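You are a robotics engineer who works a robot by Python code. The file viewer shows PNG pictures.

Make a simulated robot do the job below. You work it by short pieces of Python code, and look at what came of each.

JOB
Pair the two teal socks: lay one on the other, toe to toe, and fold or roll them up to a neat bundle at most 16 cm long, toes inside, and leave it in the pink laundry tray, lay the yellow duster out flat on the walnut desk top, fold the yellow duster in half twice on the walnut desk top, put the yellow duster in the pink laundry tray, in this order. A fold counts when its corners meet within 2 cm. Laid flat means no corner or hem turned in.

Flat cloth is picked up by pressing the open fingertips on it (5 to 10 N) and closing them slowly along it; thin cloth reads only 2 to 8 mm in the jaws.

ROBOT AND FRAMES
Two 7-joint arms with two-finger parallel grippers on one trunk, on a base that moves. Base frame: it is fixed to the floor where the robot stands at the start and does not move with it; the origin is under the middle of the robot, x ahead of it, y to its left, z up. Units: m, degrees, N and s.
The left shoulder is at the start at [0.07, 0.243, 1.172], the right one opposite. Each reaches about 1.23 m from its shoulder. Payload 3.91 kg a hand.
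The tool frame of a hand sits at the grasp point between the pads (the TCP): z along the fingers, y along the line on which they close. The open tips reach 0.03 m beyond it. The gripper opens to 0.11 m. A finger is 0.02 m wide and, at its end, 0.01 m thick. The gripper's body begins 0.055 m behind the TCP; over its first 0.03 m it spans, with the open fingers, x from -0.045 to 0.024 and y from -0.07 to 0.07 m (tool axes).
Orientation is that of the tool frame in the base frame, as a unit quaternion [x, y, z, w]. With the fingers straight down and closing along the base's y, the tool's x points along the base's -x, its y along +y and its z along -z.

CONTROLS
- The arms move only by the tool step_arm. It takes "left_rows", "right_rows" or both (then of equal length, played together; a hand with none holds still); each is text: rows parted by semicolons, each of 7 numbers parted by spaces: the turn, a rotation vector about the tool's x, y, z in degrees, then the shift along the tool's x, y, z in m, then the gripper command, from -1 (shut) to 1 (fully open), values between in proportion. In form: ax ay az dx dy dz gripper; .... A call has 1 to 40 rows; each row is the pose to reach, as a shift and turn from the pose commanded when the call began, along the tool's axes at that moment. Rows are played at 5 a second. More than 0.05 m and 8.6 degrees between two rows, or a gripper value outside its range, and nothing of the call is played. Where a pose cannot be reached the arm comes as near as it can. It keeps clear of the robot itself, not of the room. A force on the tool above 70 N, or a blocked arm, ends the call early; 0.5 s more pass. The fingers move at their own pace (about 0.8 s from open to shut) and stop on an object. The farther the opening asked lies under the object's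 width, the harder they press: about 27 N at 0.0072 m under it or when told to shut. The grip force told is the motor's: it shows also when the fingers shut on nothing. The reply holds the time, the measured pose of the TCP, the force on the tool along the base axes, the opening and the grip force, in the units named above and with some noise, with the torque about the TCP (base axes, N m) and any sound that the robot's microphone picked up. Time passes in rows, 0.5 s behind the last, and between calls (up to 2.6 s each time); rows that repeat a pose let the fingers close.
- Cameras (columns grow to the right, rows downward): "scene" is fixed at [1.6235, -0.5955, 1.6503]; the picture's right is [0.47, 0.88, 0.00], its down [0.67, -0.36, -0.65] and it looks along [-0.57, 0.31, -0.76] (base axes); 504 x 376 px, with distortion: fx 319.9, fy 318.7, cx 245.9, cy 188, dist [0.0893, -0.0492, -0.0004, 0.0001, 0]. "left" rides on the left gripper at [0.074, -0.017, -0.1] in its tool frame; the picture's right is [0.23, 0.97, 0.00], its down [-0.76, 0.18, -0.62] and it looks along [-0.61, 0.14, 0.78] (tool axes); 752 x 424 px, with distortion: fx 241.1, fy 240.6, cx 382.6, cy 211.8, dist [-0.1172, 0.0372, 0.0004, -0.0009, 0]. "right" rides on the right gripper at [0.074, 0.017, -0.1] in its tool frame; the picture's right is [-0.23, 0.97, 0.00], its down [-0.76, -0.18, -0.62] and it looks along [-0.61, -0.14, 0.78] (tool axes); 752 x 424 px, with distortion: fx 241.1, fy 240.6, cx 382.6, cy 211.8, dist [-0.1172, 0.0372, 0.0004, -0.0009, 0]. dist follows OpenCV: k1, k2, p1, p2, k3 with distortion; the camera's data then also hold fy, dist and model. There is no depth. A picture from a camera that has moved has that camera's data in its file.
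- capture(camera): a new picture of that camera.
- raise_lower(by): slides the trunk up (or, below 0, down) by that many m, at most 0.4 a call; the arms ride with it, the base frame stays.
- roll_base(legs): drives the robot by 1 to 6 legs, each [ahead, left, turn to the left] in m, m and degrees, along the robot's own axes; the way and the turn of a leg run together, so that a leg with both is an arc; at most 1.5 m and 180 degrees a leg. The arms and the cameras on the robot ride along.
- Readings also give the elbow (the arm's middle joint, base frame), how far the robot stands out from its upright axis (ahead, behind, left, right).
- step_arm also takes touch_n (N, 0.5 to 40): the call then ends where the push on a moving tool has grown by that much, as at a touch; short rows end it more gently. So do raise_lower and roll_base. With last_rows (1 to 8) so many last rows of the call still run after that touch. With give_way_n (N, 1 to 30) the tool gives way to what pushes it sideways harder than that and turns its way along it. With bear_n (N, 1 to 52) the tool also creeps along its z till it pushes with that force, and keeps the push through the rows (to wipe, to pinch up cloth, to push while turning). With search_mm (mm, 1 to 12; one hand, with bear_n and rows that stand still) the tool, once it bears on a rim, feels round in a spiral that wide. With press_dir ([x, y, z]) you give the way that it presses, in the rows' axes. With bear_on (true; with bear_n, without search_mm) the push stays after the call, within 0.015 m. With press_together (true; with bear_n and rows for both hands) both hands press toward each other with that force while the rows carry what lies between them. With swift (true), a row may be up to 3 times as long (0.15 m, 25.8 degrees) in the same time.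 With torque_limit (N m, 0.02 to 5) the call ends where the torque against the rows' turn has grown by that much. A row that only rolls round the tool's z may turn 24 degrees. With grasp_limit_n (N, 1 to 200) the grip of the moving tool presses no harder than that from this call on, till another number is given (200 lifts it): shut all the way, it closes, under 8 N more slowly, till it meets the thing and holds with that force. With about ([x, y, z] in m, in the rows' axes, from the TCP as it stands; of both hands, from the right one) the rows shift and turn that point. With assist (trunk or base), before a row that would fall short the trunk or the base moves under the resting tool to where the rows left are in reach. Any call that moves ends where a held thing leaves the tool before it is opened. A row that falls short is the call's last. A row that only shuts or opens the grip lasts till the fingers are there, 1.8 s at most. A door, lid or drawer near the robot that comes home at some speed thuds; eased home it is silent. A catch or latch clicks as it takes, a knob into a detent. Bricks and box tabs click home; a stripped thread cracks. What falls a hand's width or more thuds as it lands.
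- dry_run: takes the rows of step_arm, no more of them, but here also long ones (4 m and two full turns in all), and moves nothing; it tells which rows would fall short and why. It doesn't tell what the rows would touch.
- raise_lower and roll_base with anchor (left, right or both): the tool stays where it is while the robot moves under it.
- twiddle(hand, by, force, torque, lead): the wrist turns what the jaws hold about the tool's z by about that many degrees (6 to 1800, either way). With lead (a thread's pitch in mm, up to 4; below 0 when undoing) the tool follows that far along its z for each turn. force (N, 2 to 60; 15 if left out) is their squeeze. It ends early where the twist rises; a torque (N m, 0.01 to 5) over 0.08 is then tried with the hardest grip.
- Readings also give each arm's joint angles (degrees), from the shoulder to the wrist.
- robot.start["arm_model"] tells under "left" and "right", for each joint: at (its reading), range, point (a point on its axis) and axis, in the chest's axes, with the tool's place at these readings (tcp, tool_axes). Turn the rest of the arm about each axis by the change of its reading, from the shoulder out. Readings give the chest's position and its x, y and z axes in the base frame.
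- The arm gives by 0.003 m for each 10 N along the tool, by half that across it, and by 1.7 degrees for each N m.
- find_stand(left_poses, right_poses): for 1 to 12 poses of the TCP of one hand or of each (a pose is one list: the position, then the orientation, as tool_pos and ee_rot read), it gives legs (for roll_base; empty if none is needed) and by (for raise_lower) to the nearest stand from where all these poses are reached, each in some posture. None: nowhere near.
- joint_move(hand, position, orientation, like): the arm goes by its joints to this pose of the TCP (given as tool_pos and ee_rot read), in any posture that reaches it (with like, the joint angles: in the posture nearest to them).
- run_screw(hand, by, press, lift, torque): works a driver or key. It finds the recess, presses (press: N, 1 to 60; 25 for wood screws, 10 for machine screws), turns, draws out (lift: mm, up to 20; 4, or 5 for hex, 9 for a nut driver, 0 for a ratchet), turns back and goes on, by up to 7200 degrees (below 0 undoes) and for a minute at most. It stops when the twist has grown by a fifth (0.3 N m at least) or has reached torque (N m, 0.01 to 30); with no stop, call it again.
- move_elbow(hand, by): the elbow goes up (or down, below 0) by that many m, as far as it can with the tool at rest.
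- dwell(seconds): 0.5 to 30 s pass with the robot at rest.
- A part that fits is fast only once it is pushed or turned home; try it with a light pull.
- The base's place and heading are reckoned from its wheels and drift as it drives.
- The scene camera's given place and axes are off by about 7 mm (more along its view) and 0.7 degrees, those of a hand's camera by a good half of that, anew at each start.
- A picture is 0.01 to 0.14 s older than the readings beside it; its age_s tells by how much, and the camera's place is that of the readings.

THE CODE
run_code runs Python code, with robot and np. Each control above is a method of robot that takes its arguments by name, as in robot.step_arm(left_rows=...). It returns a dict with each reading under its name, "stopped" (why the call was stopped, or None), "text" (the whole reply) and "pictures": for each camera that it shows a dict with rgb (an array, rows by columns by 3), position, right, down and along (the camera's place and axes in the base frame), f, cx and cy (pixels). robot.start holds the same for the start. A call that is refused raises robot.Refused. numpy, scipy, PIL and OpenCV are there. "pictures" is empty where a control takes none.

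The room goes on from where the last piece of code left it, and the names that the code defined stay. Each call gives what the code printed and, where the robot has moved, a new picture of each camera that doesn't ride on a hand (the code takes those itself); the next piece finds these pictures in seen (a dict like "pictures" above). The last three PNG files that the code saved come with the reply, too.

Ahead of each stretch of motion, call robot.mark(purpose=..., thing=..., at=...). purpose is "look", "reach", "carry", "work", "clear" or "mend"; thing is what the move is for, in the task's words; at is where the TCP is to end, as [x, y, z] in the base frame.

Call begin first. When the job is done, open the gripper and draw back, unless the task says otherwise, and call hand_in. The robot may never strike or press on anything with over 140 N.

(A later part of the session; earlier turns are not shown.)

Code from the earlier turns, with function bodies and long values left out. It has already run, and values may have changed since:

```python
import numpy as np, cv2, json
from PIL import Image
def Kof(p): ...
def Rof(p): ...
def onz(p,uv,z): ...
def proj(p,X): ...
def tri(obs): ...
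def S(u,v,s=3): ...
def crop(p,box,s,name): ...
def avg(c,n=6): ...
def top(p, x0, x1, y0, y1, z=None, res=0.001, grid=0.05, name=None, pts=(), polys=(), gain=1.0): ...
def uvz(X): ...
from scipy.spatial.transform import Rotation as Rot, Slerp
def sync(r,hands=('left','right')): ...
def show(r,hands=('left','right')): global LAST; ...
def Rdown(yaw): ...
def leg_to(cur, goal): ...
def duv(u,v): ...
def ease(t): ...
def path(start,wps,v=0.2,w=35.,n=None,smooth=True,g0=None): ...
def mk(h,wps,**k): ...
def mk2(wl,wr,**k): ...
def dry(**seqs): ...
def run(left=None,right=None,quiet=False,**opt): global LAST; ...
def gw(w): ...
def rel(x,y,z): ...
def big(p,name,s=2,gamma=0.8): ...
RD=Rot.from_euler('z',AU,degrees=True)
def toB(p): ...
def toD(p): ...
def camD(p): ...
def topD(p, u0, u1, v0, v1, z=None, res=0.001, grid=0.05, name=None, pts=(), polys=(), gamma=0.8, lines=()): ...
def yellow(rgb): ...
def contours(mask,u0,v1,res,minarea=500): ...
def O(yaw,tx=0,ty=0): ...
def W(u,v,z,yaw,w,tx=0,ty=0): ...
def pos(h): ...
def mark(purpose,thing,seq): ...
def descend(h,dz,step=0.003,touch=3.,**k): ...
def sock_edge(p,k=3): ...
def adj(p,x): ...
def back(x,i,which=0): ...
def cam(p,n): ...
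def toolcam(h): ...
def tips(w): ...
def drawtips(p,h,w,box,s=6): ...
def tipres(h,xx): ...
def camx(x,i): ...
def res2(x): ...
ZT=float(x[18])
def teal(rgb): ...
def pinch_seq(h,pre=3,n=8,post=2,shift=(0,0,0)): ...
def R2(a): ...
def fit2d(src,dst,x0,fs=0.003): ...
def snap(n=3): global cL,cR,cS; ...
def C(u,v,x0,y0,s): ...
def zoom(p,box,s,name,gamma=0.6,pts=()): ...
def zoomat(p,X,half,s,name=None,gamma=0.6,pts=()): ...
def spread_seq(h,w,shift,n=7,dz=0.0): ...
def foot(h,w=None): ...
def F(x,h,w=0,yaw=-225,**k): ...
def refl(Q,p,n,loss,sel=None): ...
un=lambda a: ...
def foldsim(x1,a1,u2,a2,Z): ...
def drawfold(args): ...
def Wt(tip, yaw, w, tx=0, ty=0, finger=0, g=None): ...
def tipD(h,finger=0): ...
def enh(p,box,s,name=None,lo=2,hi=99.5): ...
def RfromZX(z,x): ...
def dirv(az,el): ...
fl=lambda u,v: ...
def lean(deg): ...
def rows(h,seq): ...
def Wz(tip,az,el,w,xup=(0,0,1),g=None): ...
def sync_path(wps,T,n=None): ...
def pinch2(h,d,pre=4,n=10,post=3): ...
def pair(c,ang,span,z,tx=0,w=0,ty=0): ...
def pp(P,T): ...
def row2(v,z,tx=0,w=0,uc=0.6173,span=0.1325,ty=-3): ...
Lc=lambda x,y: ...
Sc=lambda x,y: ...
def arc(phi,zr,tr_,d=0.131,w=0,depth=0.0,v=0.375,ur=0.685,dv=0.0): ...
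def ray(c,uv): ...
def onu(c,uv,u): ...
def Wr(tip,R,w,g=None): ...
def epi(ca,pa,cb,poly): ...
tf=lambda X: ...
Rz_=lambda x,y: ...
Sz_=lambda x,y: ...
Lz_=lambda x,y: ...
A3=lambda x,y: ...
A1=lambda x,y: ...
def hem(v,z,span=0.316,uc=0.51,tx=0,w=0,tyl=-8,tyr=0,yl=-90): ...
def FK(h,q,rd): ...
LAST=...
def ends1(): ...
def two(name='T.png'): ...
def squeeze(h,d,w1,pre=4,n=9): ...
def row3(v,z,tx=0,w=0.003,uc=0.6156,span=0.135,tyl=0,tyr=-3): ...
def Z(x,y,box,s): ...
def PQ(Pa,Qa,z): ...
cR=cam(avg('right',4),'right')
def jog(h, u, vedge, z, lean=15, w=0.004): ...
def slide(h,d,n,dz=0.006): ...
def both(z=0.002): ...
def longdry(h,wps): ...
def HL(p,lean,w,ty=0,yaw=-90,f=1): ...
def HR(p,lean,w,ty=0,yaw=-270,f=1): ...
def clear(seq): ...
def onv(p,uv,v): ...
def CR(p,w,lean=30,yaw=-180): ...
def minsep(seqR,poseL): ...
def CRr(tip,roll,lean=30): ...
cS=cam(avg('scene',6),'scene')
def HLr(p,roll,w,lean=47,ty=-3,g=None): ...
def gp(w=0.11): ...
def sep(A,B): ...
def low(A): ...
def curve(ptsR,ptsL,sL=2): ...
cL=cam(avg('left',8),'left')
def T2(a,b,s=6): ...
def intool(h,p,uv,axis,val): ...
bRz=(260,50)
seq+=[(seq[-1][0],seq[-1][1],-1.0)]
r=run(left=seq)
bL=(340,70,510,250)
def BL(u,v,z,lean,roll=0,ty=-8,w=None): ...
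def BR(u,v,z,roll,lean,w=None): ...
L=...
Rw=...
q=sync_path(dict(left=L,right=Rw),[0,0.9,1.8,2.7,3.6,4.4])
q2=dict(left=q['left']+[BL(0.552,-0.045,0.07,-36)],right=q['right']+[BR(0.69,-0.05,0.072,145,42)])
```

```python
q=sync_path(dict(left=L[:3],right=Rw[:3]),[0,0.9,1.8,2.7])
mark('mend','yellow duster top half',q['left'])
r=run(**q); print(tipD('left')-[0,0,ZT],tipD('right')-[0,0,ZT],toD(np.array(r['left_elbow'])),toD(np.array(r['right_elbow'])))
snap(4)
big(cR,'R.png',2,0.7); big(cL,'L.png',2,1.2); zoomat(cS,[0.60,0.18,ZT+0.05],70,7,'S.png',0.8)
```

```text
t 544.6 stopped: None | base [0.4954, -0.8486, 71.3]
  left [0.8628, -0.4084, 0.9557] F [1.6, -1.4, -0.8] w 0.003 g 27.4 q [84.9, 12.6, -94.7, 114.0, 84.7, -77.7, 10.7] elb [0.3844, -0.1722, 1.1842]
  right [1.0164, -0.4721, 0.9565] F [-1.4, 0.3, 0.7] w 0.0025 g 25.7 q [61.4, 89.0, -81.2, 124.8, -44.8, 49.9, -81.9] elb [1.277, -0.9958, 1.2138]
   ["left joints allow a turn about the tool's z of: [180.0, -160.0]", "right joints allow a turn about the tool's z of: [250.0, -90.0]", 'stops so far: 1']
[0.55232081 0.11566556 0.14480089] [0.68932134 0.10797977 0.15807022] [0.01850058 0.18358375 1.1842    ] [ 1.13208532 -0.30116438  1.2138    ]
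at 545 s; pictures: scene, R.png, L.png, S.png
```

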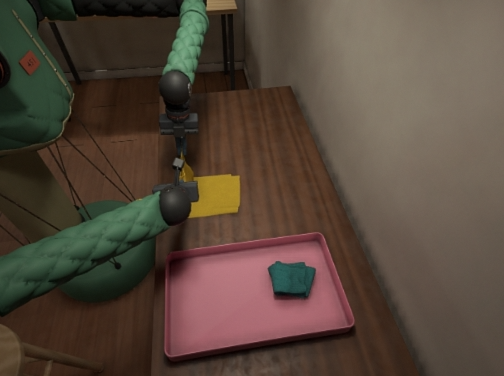

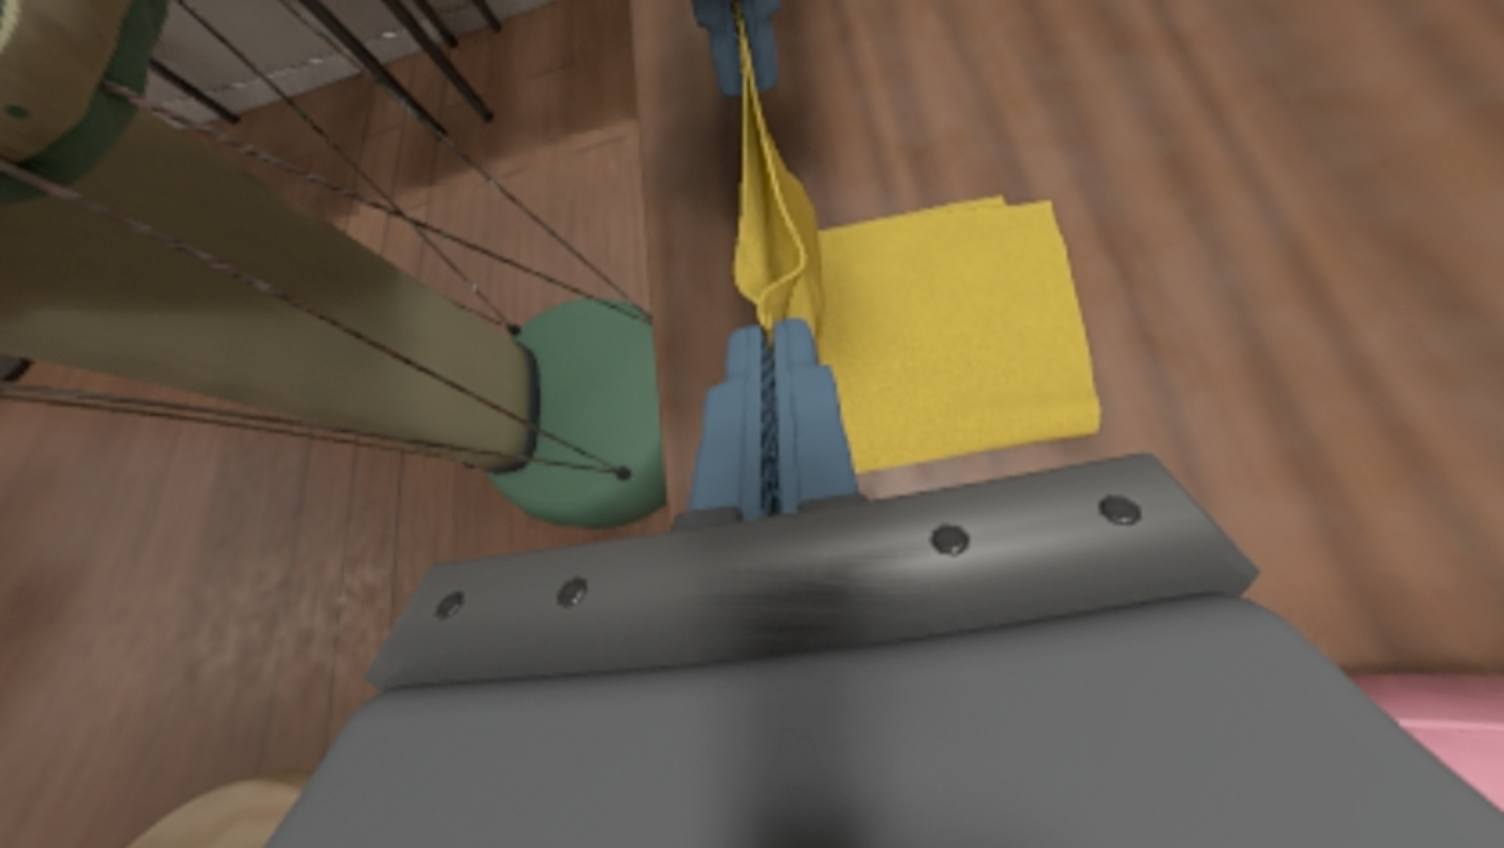

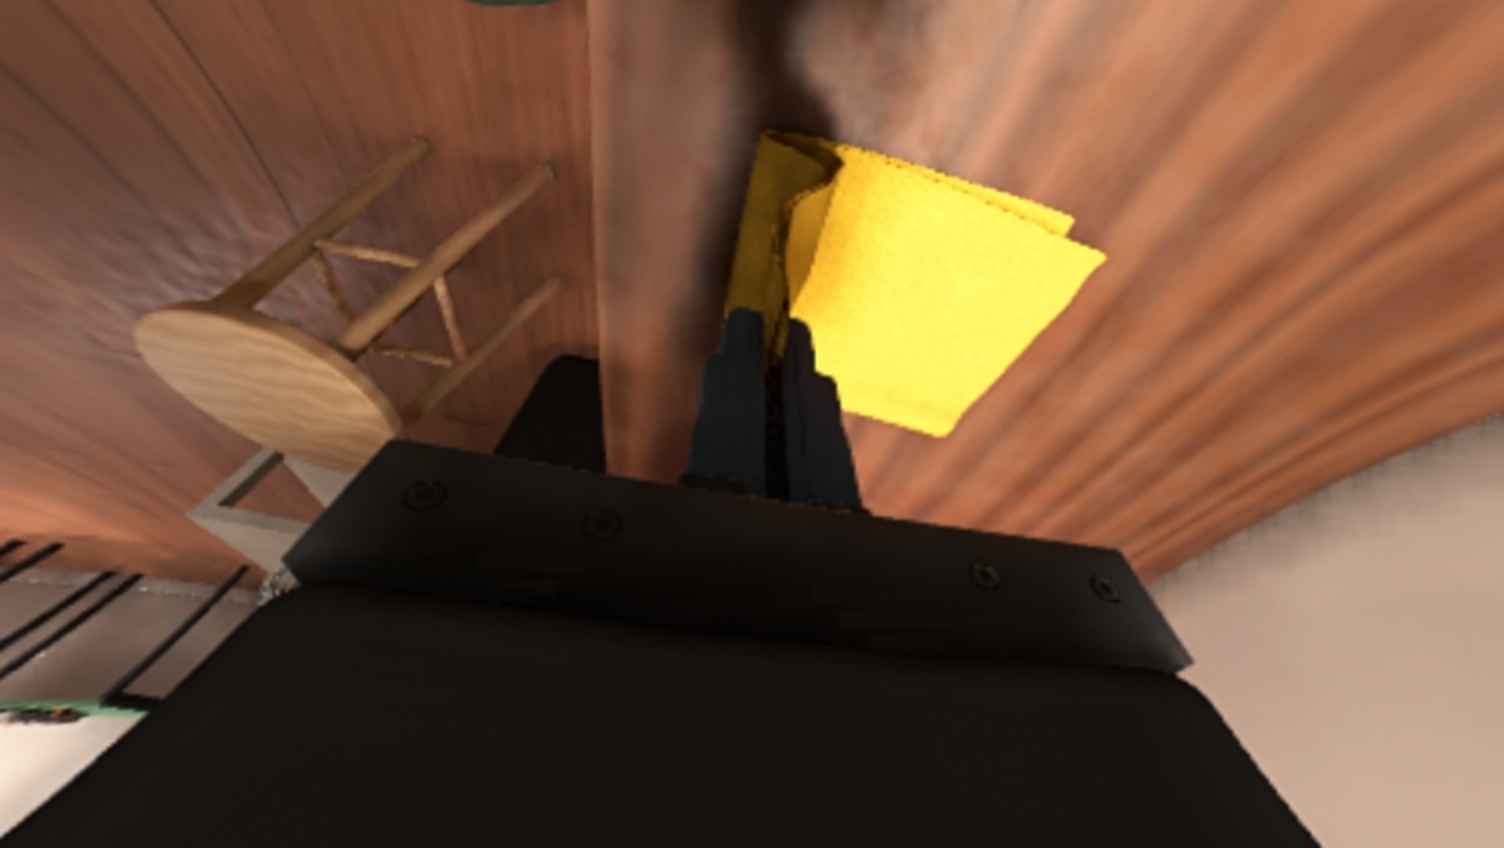

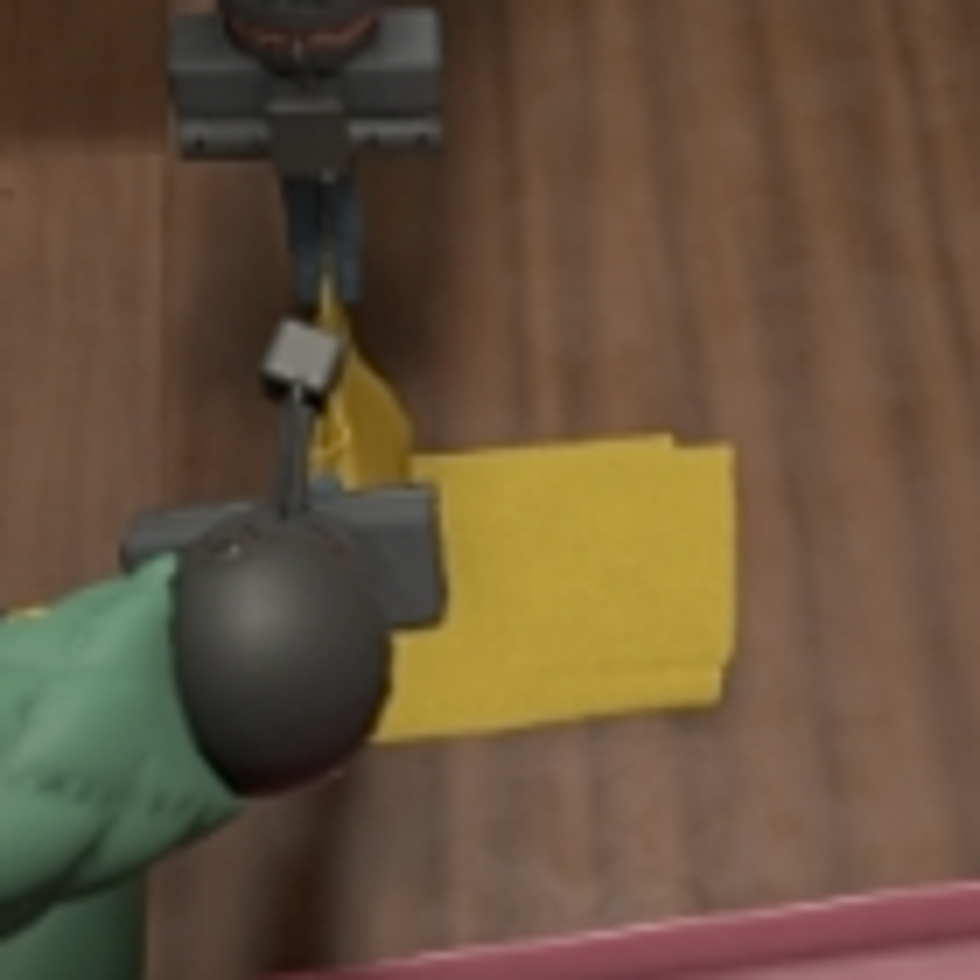

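```python
L=[BL(0.552,0.045,0.128,-16),BL(0.551,-0.005,0.092,-29),BL(0.551,-0.034,0.072,-35)]
Rw=[BR(0.690,0.04,0.136,116,52),BR(0.690,-0.012,0.097,135,46),BR(0.690,-0.040,0.076,143,43)]
q=sync_path(dict(left=L,right=Rw),[0,0.9,1.8,2.6])
mark('mend','yellow duster inner layer',q['left'])
r=run(**q); print(tipD('left')-[0,0,ZT],tipD('right')-[0,0,ZT],toD(np.array(r['left_elbow'])),toD(np.array(r['right_elbow'])))
snap(6)
big(cR,'R.png',2,0.7); big(cL,'L.png',2,1.2); topD(cS,0.48,0.76,0.05,0.34,z=ZT+0.002,res=0.0003,gamma=0.9,grid=0.01,name='S.png')
```

```text
t 548.1 stopped: None | base [0.4954, -0.8486, 71.3]
  left [0.807, -0.5673, 0.8774] F [2.4, 0.2, -0.2] w 0.003 g 26.2 q [85.4, -5.4, -113.8, 132.1, 42.5, -99.4, 54.0] elb [0.5443, -0.2273, 1.1659]
  right [0.9629, -0.6124, 0.8782] F [-3.0, 1.0, 0.6] w 0.0025 g 25.3 q [52.7, 99.0, -87.2, 138.9, -66.8, 40.2, -127.8] elb [1.248, -1.0696, 1.2558]
   ["left joints allow a turn about the tool's z of: [250.0, -140.0]", "right joints allow a turn about the tool's z of: [300.0, -40.0]", 'stops so far: 1']
[ 0.55101171 -0.03360841  0.07179357] [ 0.68891765 -0.0421383   0.07507713] [0.18762715 0.18405753 1.1659    ] [ 1.12893276 -0.38039506  1.2558    ]
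at 548 s; pictures: scene, R.png, L.png, S.png
```

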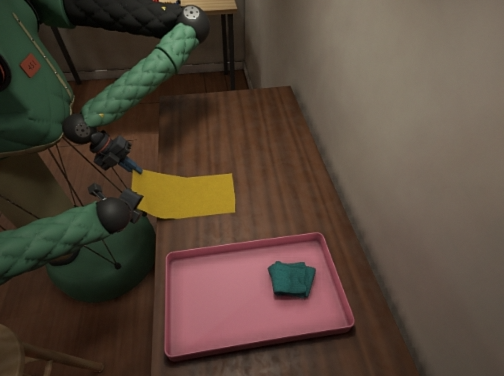

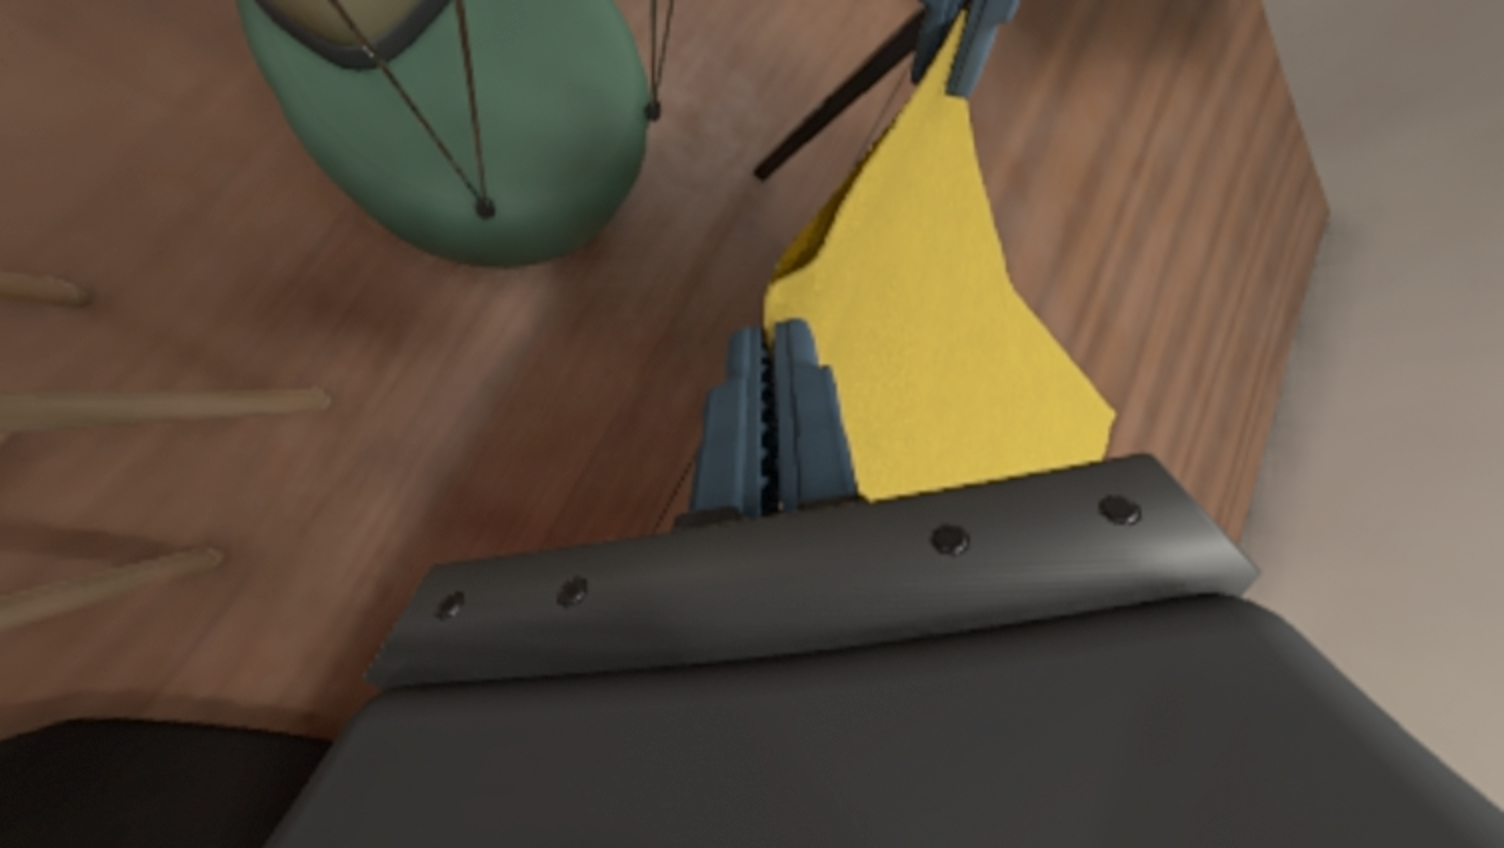

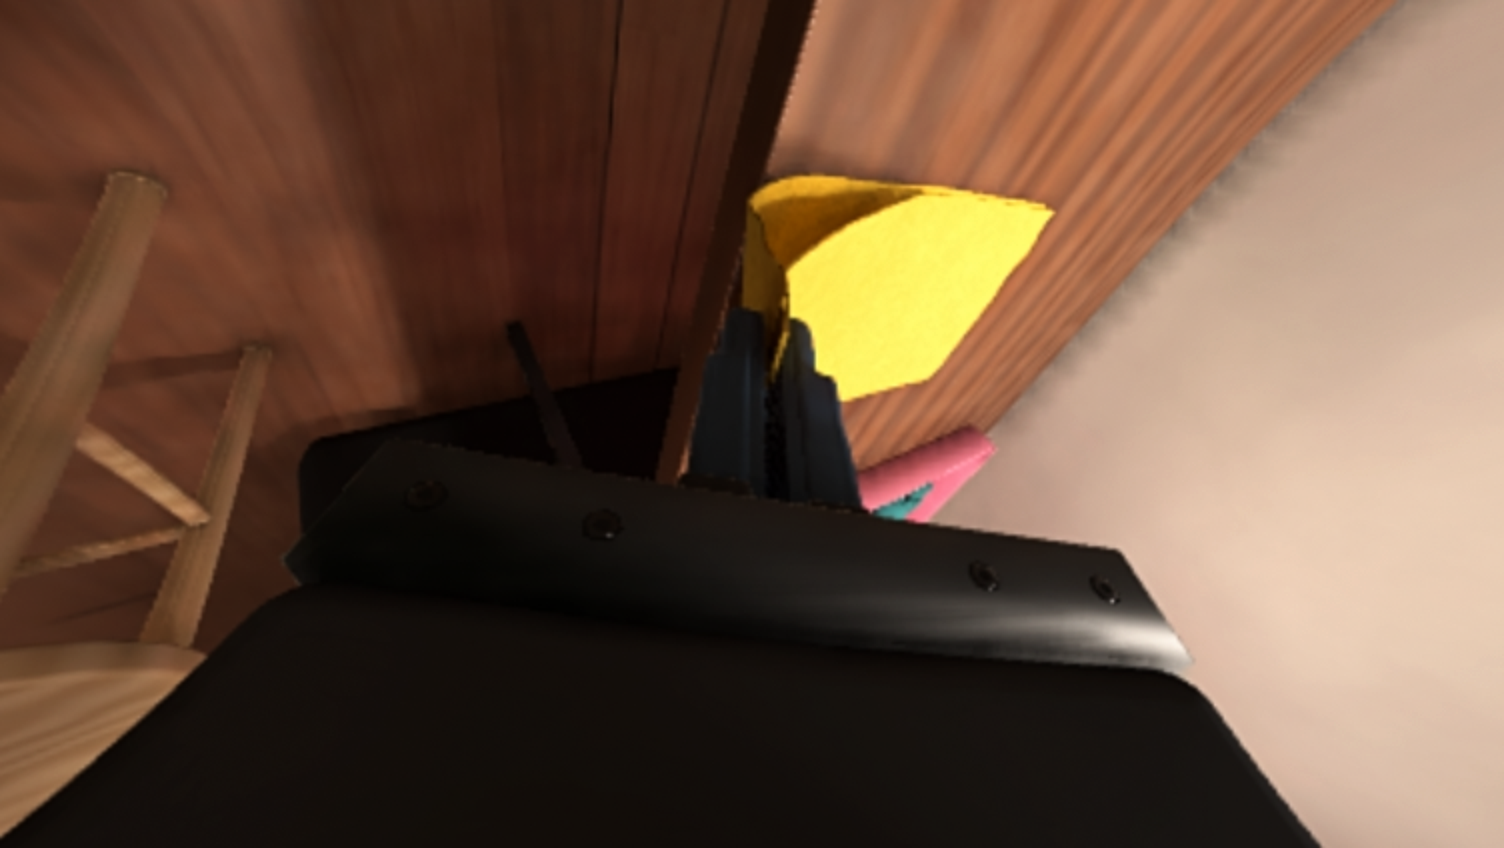

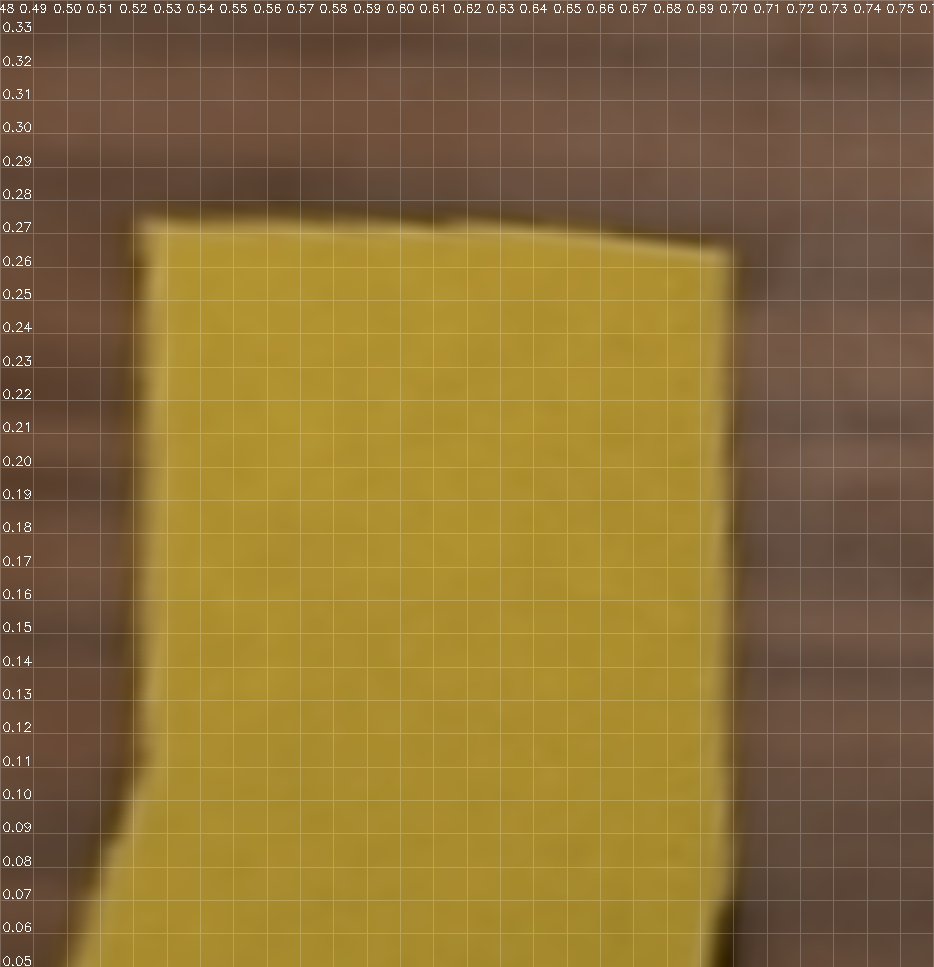

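```python
cL=cam(avg('left',12),'left')
zoom(cL,(485,85,540,130),20,'A.png',1.6)
topD(cL,0.49,0.58,0.18,0.31,z=ZT+0.002,res=0.00015,gamma=1.8,grid=0.01,name='B.png')
zoom(cL,(360,80,470,200),8,'C.png',1.0)
print(cL['position'])
```

```text
[ 0.46447226 -0.12047931  0.93870192]
at 548 s; pictures: A.png, B.png, C.png
```

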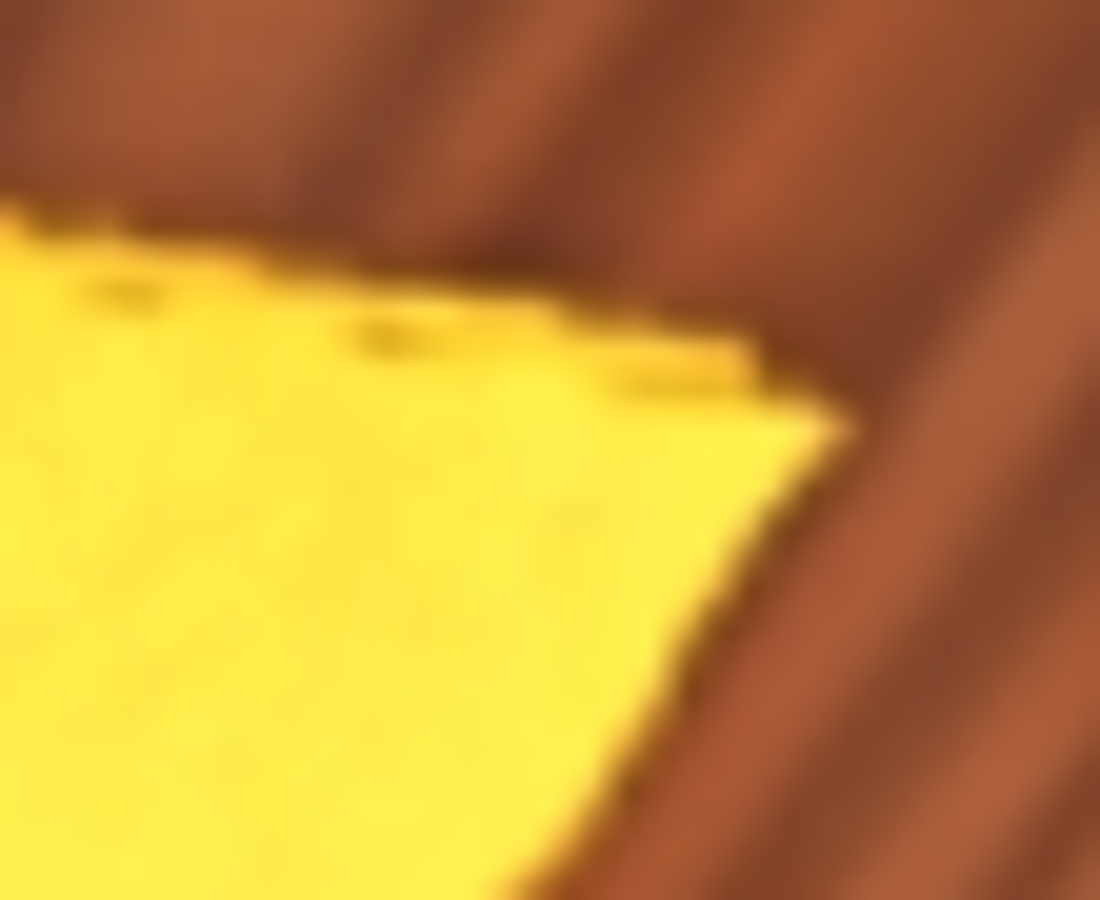

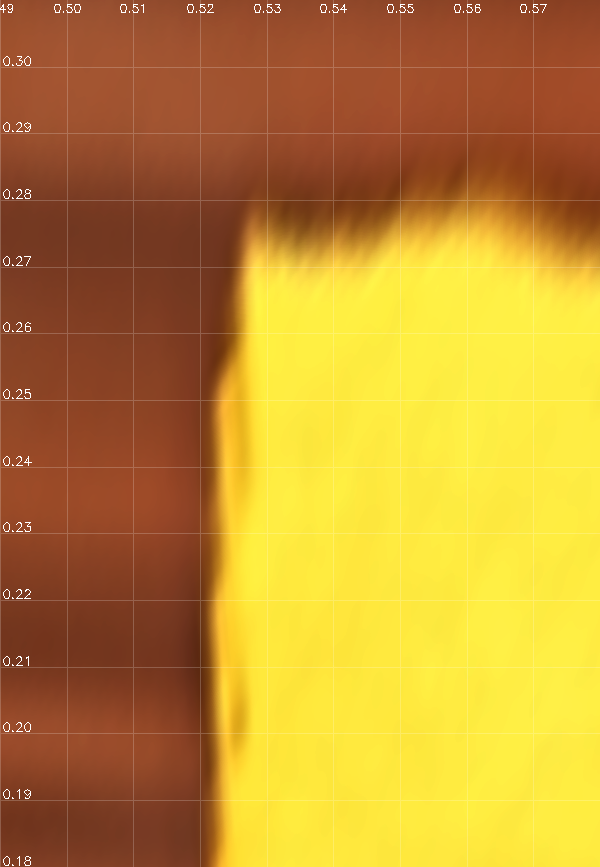

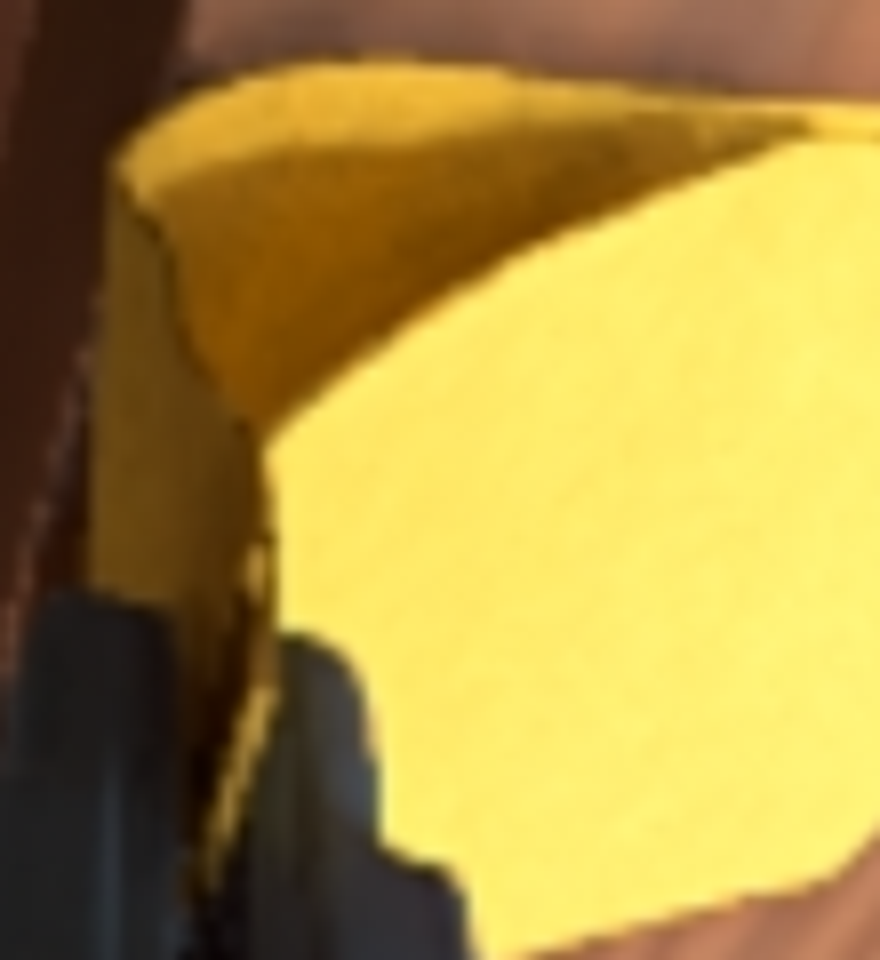

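```python
L=[BL(0.553,0.02,0.158,-24),BL(0.555,0.12,0.252,-14),BL(0.555,0.225,0.325,-6),BL(0.555,0.30,0.358,-2)]
Rw=[BR(0.689,0.015,0.165,125,48),BR(0.689,0.117,0.26,108,50),BR(0.689,0.223,0.333,97,50),BR(0.689,0.30,0.366,92,50)]
q=sync_path(dict(left=L,right=Rw),[0,0.9,1.9,2.9,3.7])
print(sep(q['left'],q['right']).min()); d=dry(**q)
if 'every row' in d['text']:
    mark('mend','yellow duster inner layer',q['left'])
    r=run(**q); print(tipD('left')-[0,0,ZT],tipD('right')-[0,0,ZT],toD(np.array(r['left_elbow'])),toD(np.array(r['right_elbow'])))
```

```text
0.117
DRY every row is in reach
t 553.0 stopped: None | base [0.4954, -0.8486, 71.3]
  left [0.9246, -0.2397, 1.1699] F [0.3, 0.3, -0.1] w 0.003 g 27.2 q [95.5, 10.9, -81.8, 94.2, 93.9, -90.5, -6.3] elb [0.4031, -0.1755, 1.2856]
  right [1.0777, -0.2919, 1.1686] F [0.5, 0.1, -0.3] w 0.0024 g 25.6 q [75.0, 71.5, -64.0, 105.8, -50.1, 73.7, -60.1] elb [1.2909, -0.831, 1.1901]
   ["left joints allow a turn about the tool's z of: [160.0, -180.0]", "right joints allow a turn about the tool's z of: [240.0, -110.0]", 'stops so far: 1']
[0.55491146 0.29866043 0.35891774] [0.68959348 0.2983077  0.36812683] [0.03724705 0.18660859 1.2856    ] [ 1.09108774 -0.14094126  1.1901    ]
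at 553 s; pictures: scene
```

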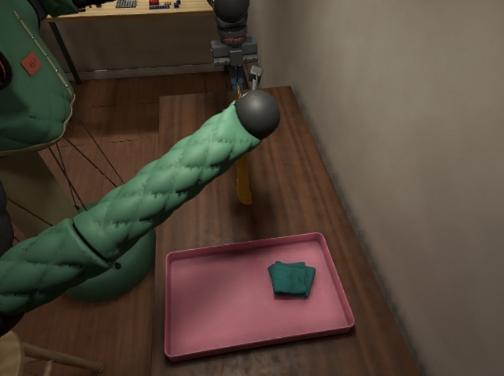

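```python
snap(2)
zoom(cL,(300,20,460,220),5,'L.png',0.8); zoom(cR,(290,0,470,260),4,'R.png',0.7); zoom(cS,(205,140,285,220),12,'S.png',0.7)
```

```text
at 554 s; pictures: L.png, R.png, S.png
```

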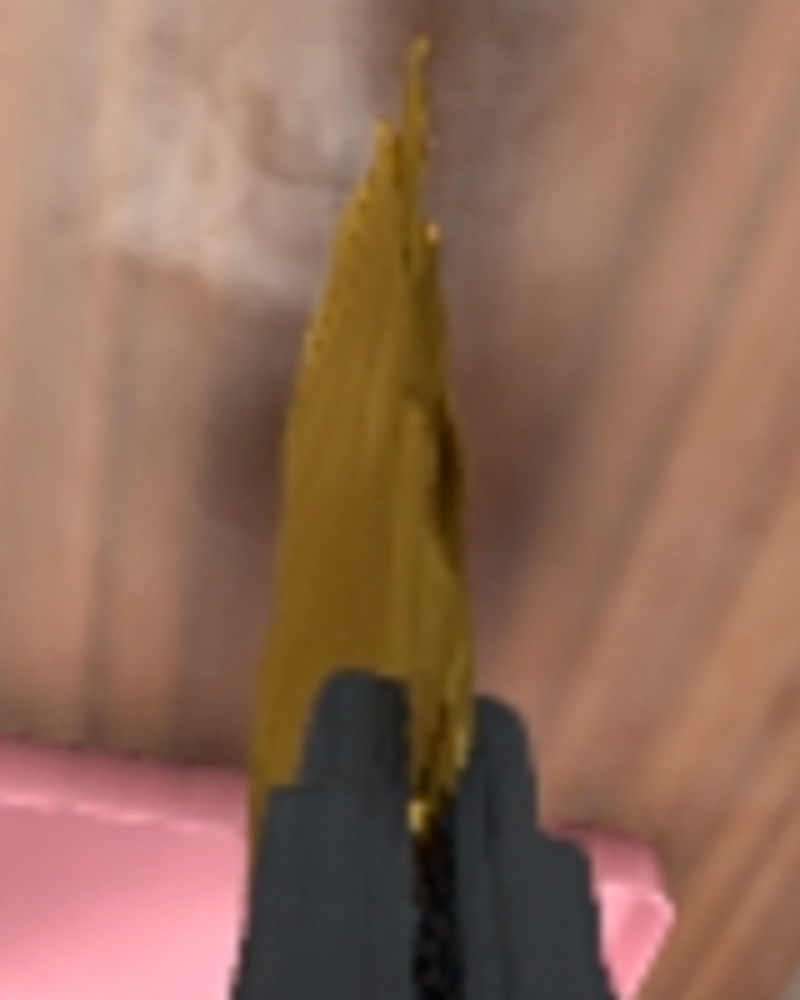

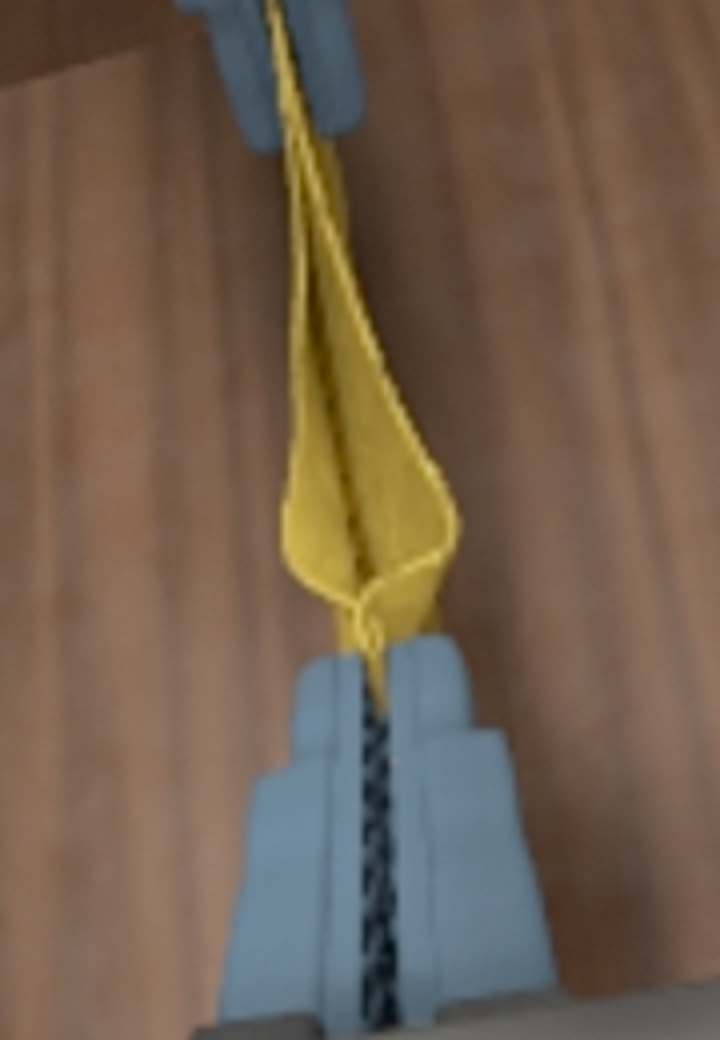

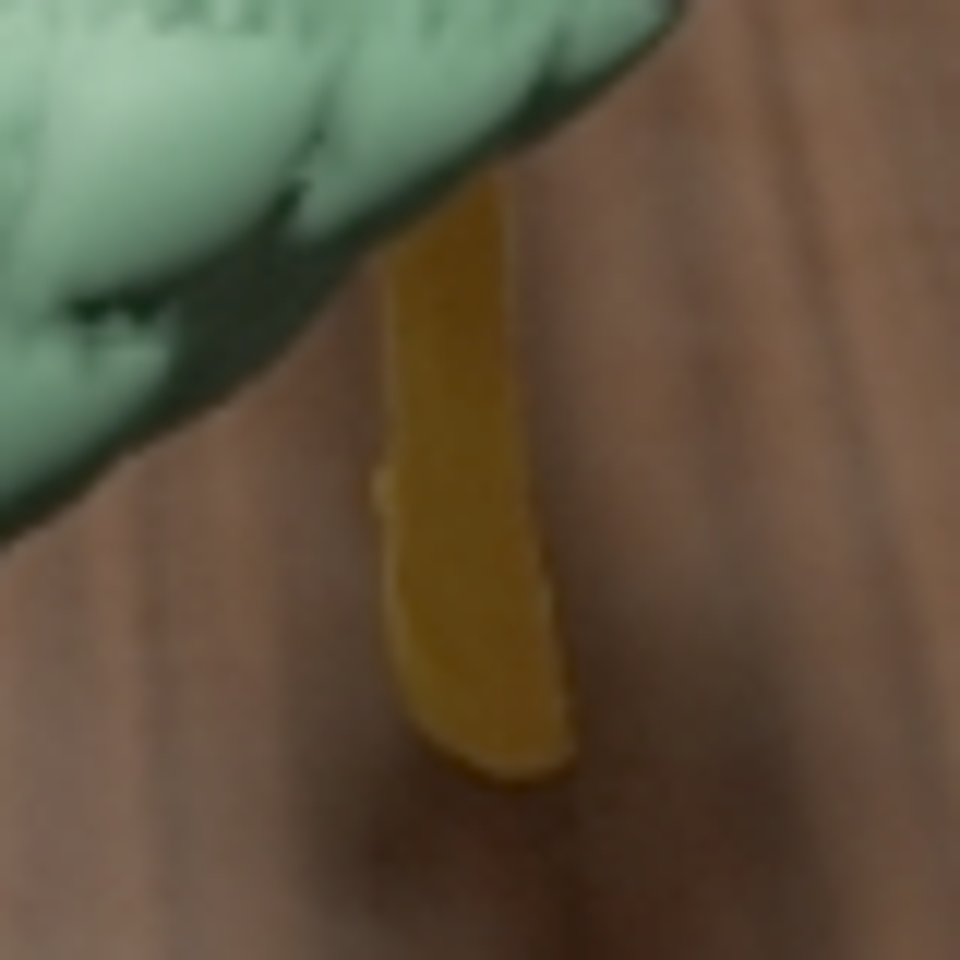

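```python
vz=[(0.278,0.347),(0.24,0.326),(0.19,0.287),(0.115,0.215),(0.05,0.152)]
L=[BL(0.555,v,z,ln) for (v,z),ln in zip(vz,(-4,-7,-10,-13,-14))]
Rw=[BR(0.689,v,z+0.008,ro,50) for (v,z),ro in zip(vz,(94,97,100,103,105))]
q=sync_path(dict(left=L,right=Rw),[0,0.4,0.95,1.7,2.8,3.9])
d=dry(**q)
if 'every row' in d['text']:
    mark('work','yellow duster',q['left'])
    r=run(**q); print(tipD('left')-[0,0,ZT],tipD('right')-[0,0,ZT],toD(np.array(r['left_elbow'])),toD(np.array(r['right_elbow'])))
    snap(6)
    topD(cL,0.49,0.61,0.17,0.32,z=ZT+0.002,res=0.00015,gamma=1.8,grid=0.01); a=topD.im
    topD(cR,0.61,0.74,0.17,0.32,z=ZT+0.002,res=0.00015,gamma=0.8,grid=0.01); b=topD.im
    Image.fromarray(np.hstack([a,b])).save('A.png'); big(cL,'L.png',2,1.2); zoomat(cS,[0.60,0.18,ZT+0.02],60,8,'S.png',0.8)
```

```text
DRY every row is in reach
t 559.0 stopped: None | base [0.4954, -0.8486, 71.3]
  left [0.8409, -0.4809, 0.9618] F [0.1, -0.3, -0.6] w 0.003 g 26.9 q [87.0, 7.9, -97.6, 125.9, 66.0, -85.1, 30.4] elb [0.4281, -0.1781, 1.1974]
  right [0.9947, -0.5272, 0.9589] F [0.0, 0.2, -0.2] w 0.0024 g 25.3 q [48.6, 95.1, -69.4, 132.5, -50.7, 48.1, -92.0] elb [1.2626, -1.0343, 1.244]
   ["left joints allow a turn about the tool's z of: [210.0, -160.0]", "right joints allow a turn about the tool's z of: [260.0, -80.0]", 'stops so far: 1']
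[0.55525469 0.04931146 0.15173827] [0.68856521 0.04876307 0.15832379] [0.06171413 0.19236376 1.1974    ] [ 1.13112899 -0.34225812  1.244     ]
at 559 s; pictures: scene, A.png, L.png, S.png
```

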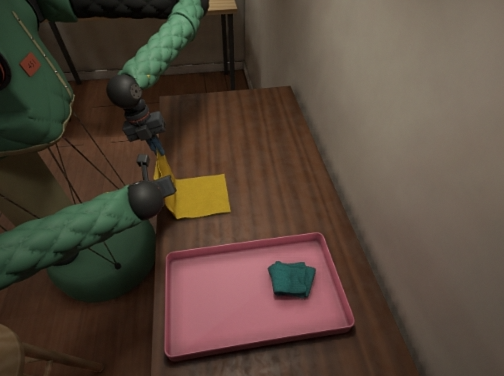

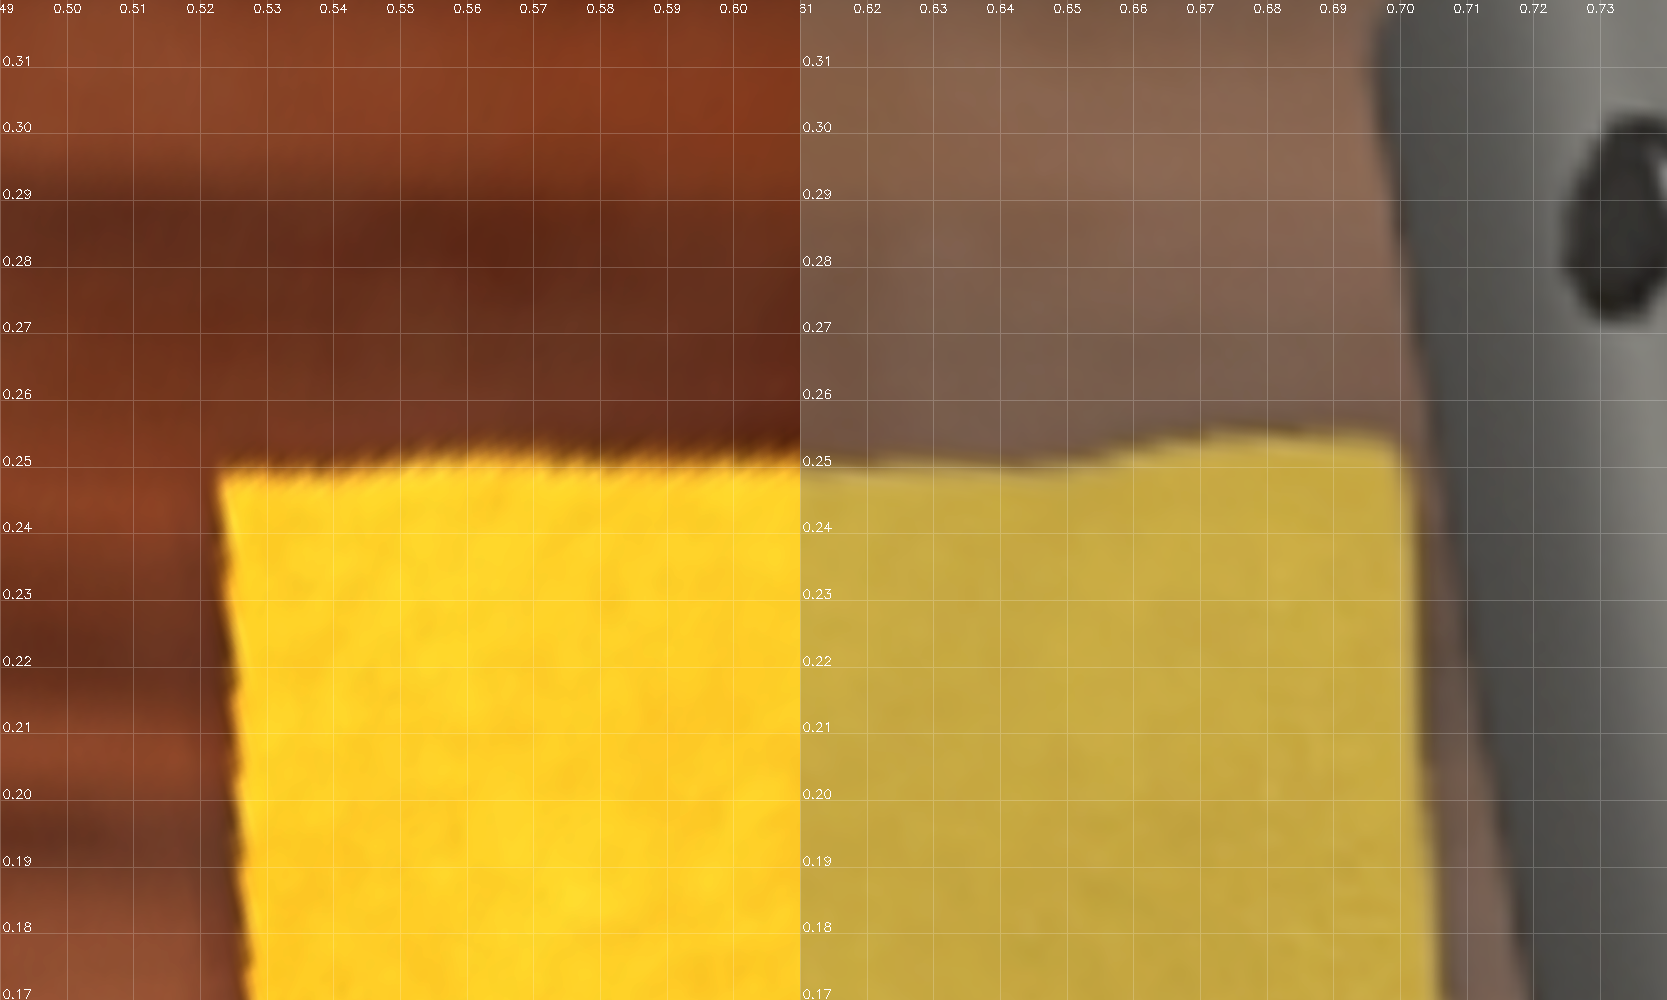

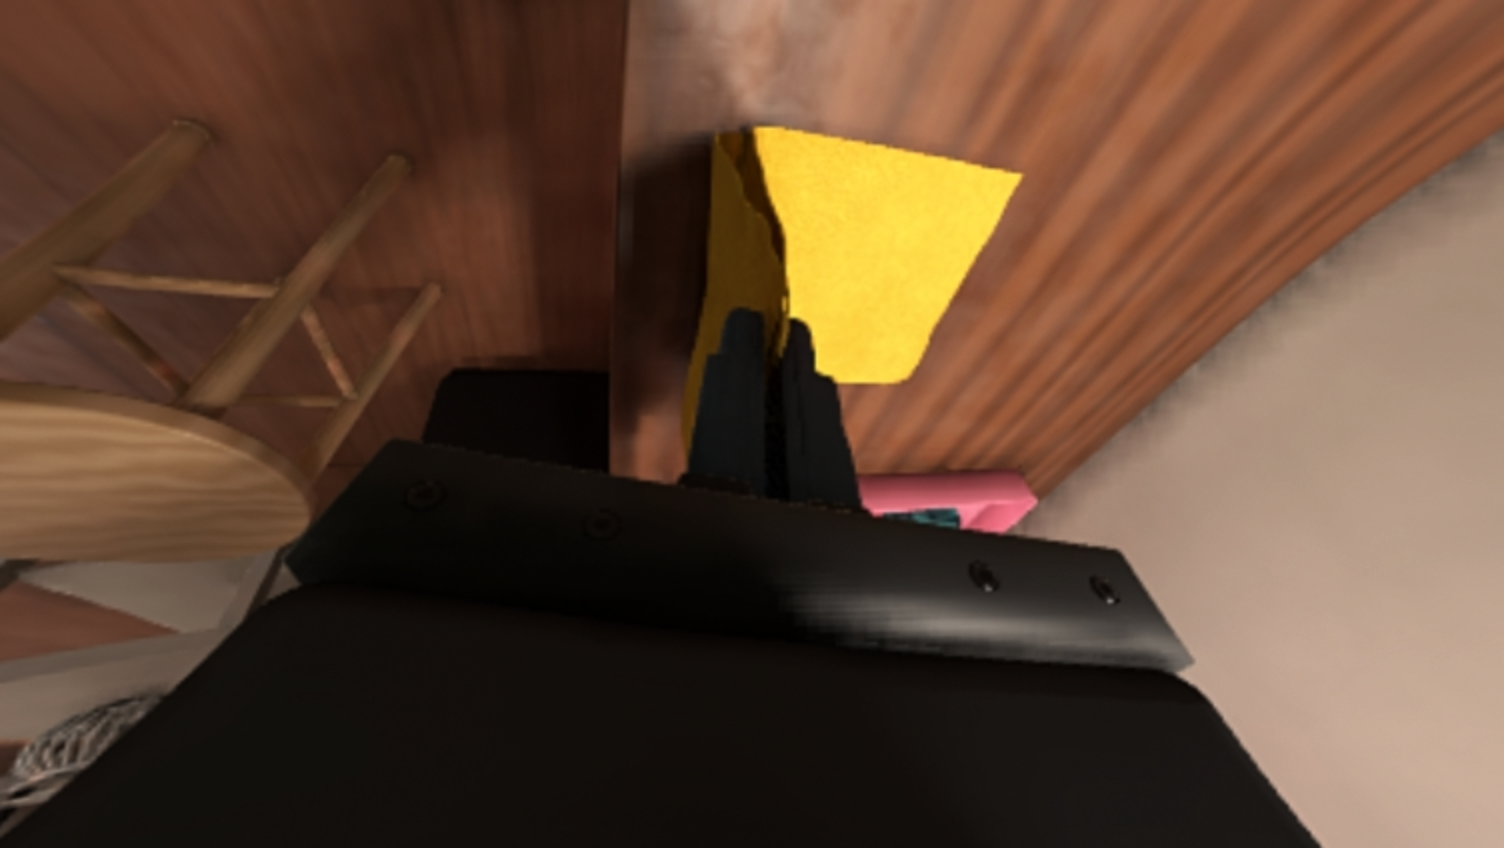

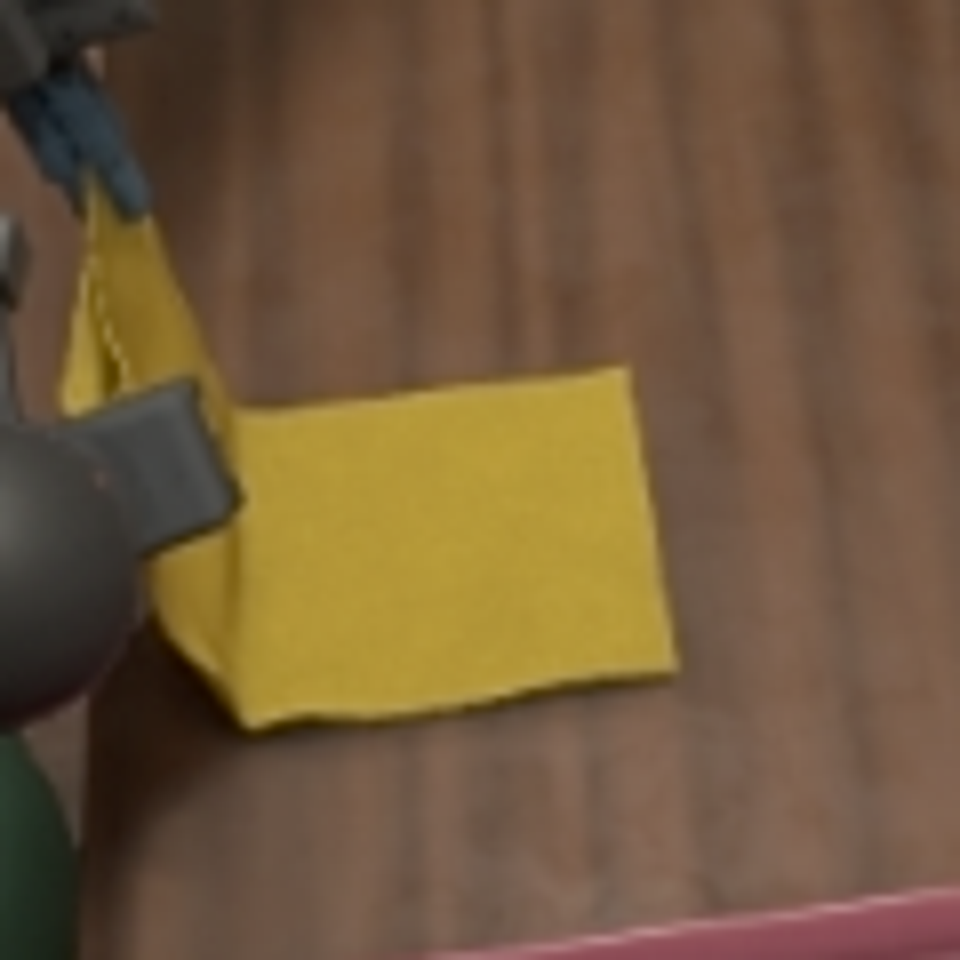

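```python
cL=cam(avg('left',14),'left'); m1L=cL
zoom(cL,(345,50,415,190),7,'A.png',0.8)
zoom(cL,(370,52,520,102),9,'B.png',1.0)
im=zoom(cL,(420,60,520,150),10,None,1.0).astype(float)
g=np.clip((im[...,1]-195)/(235-195),0,1); Image.fromarray((255*g).astype(np.uint8)).save('C.png')
print(cL['position'])
```

```text
[0.46620283 0.00338795 1.04549911]
at 559 s; pictures: A.png, B.png, C.png
```

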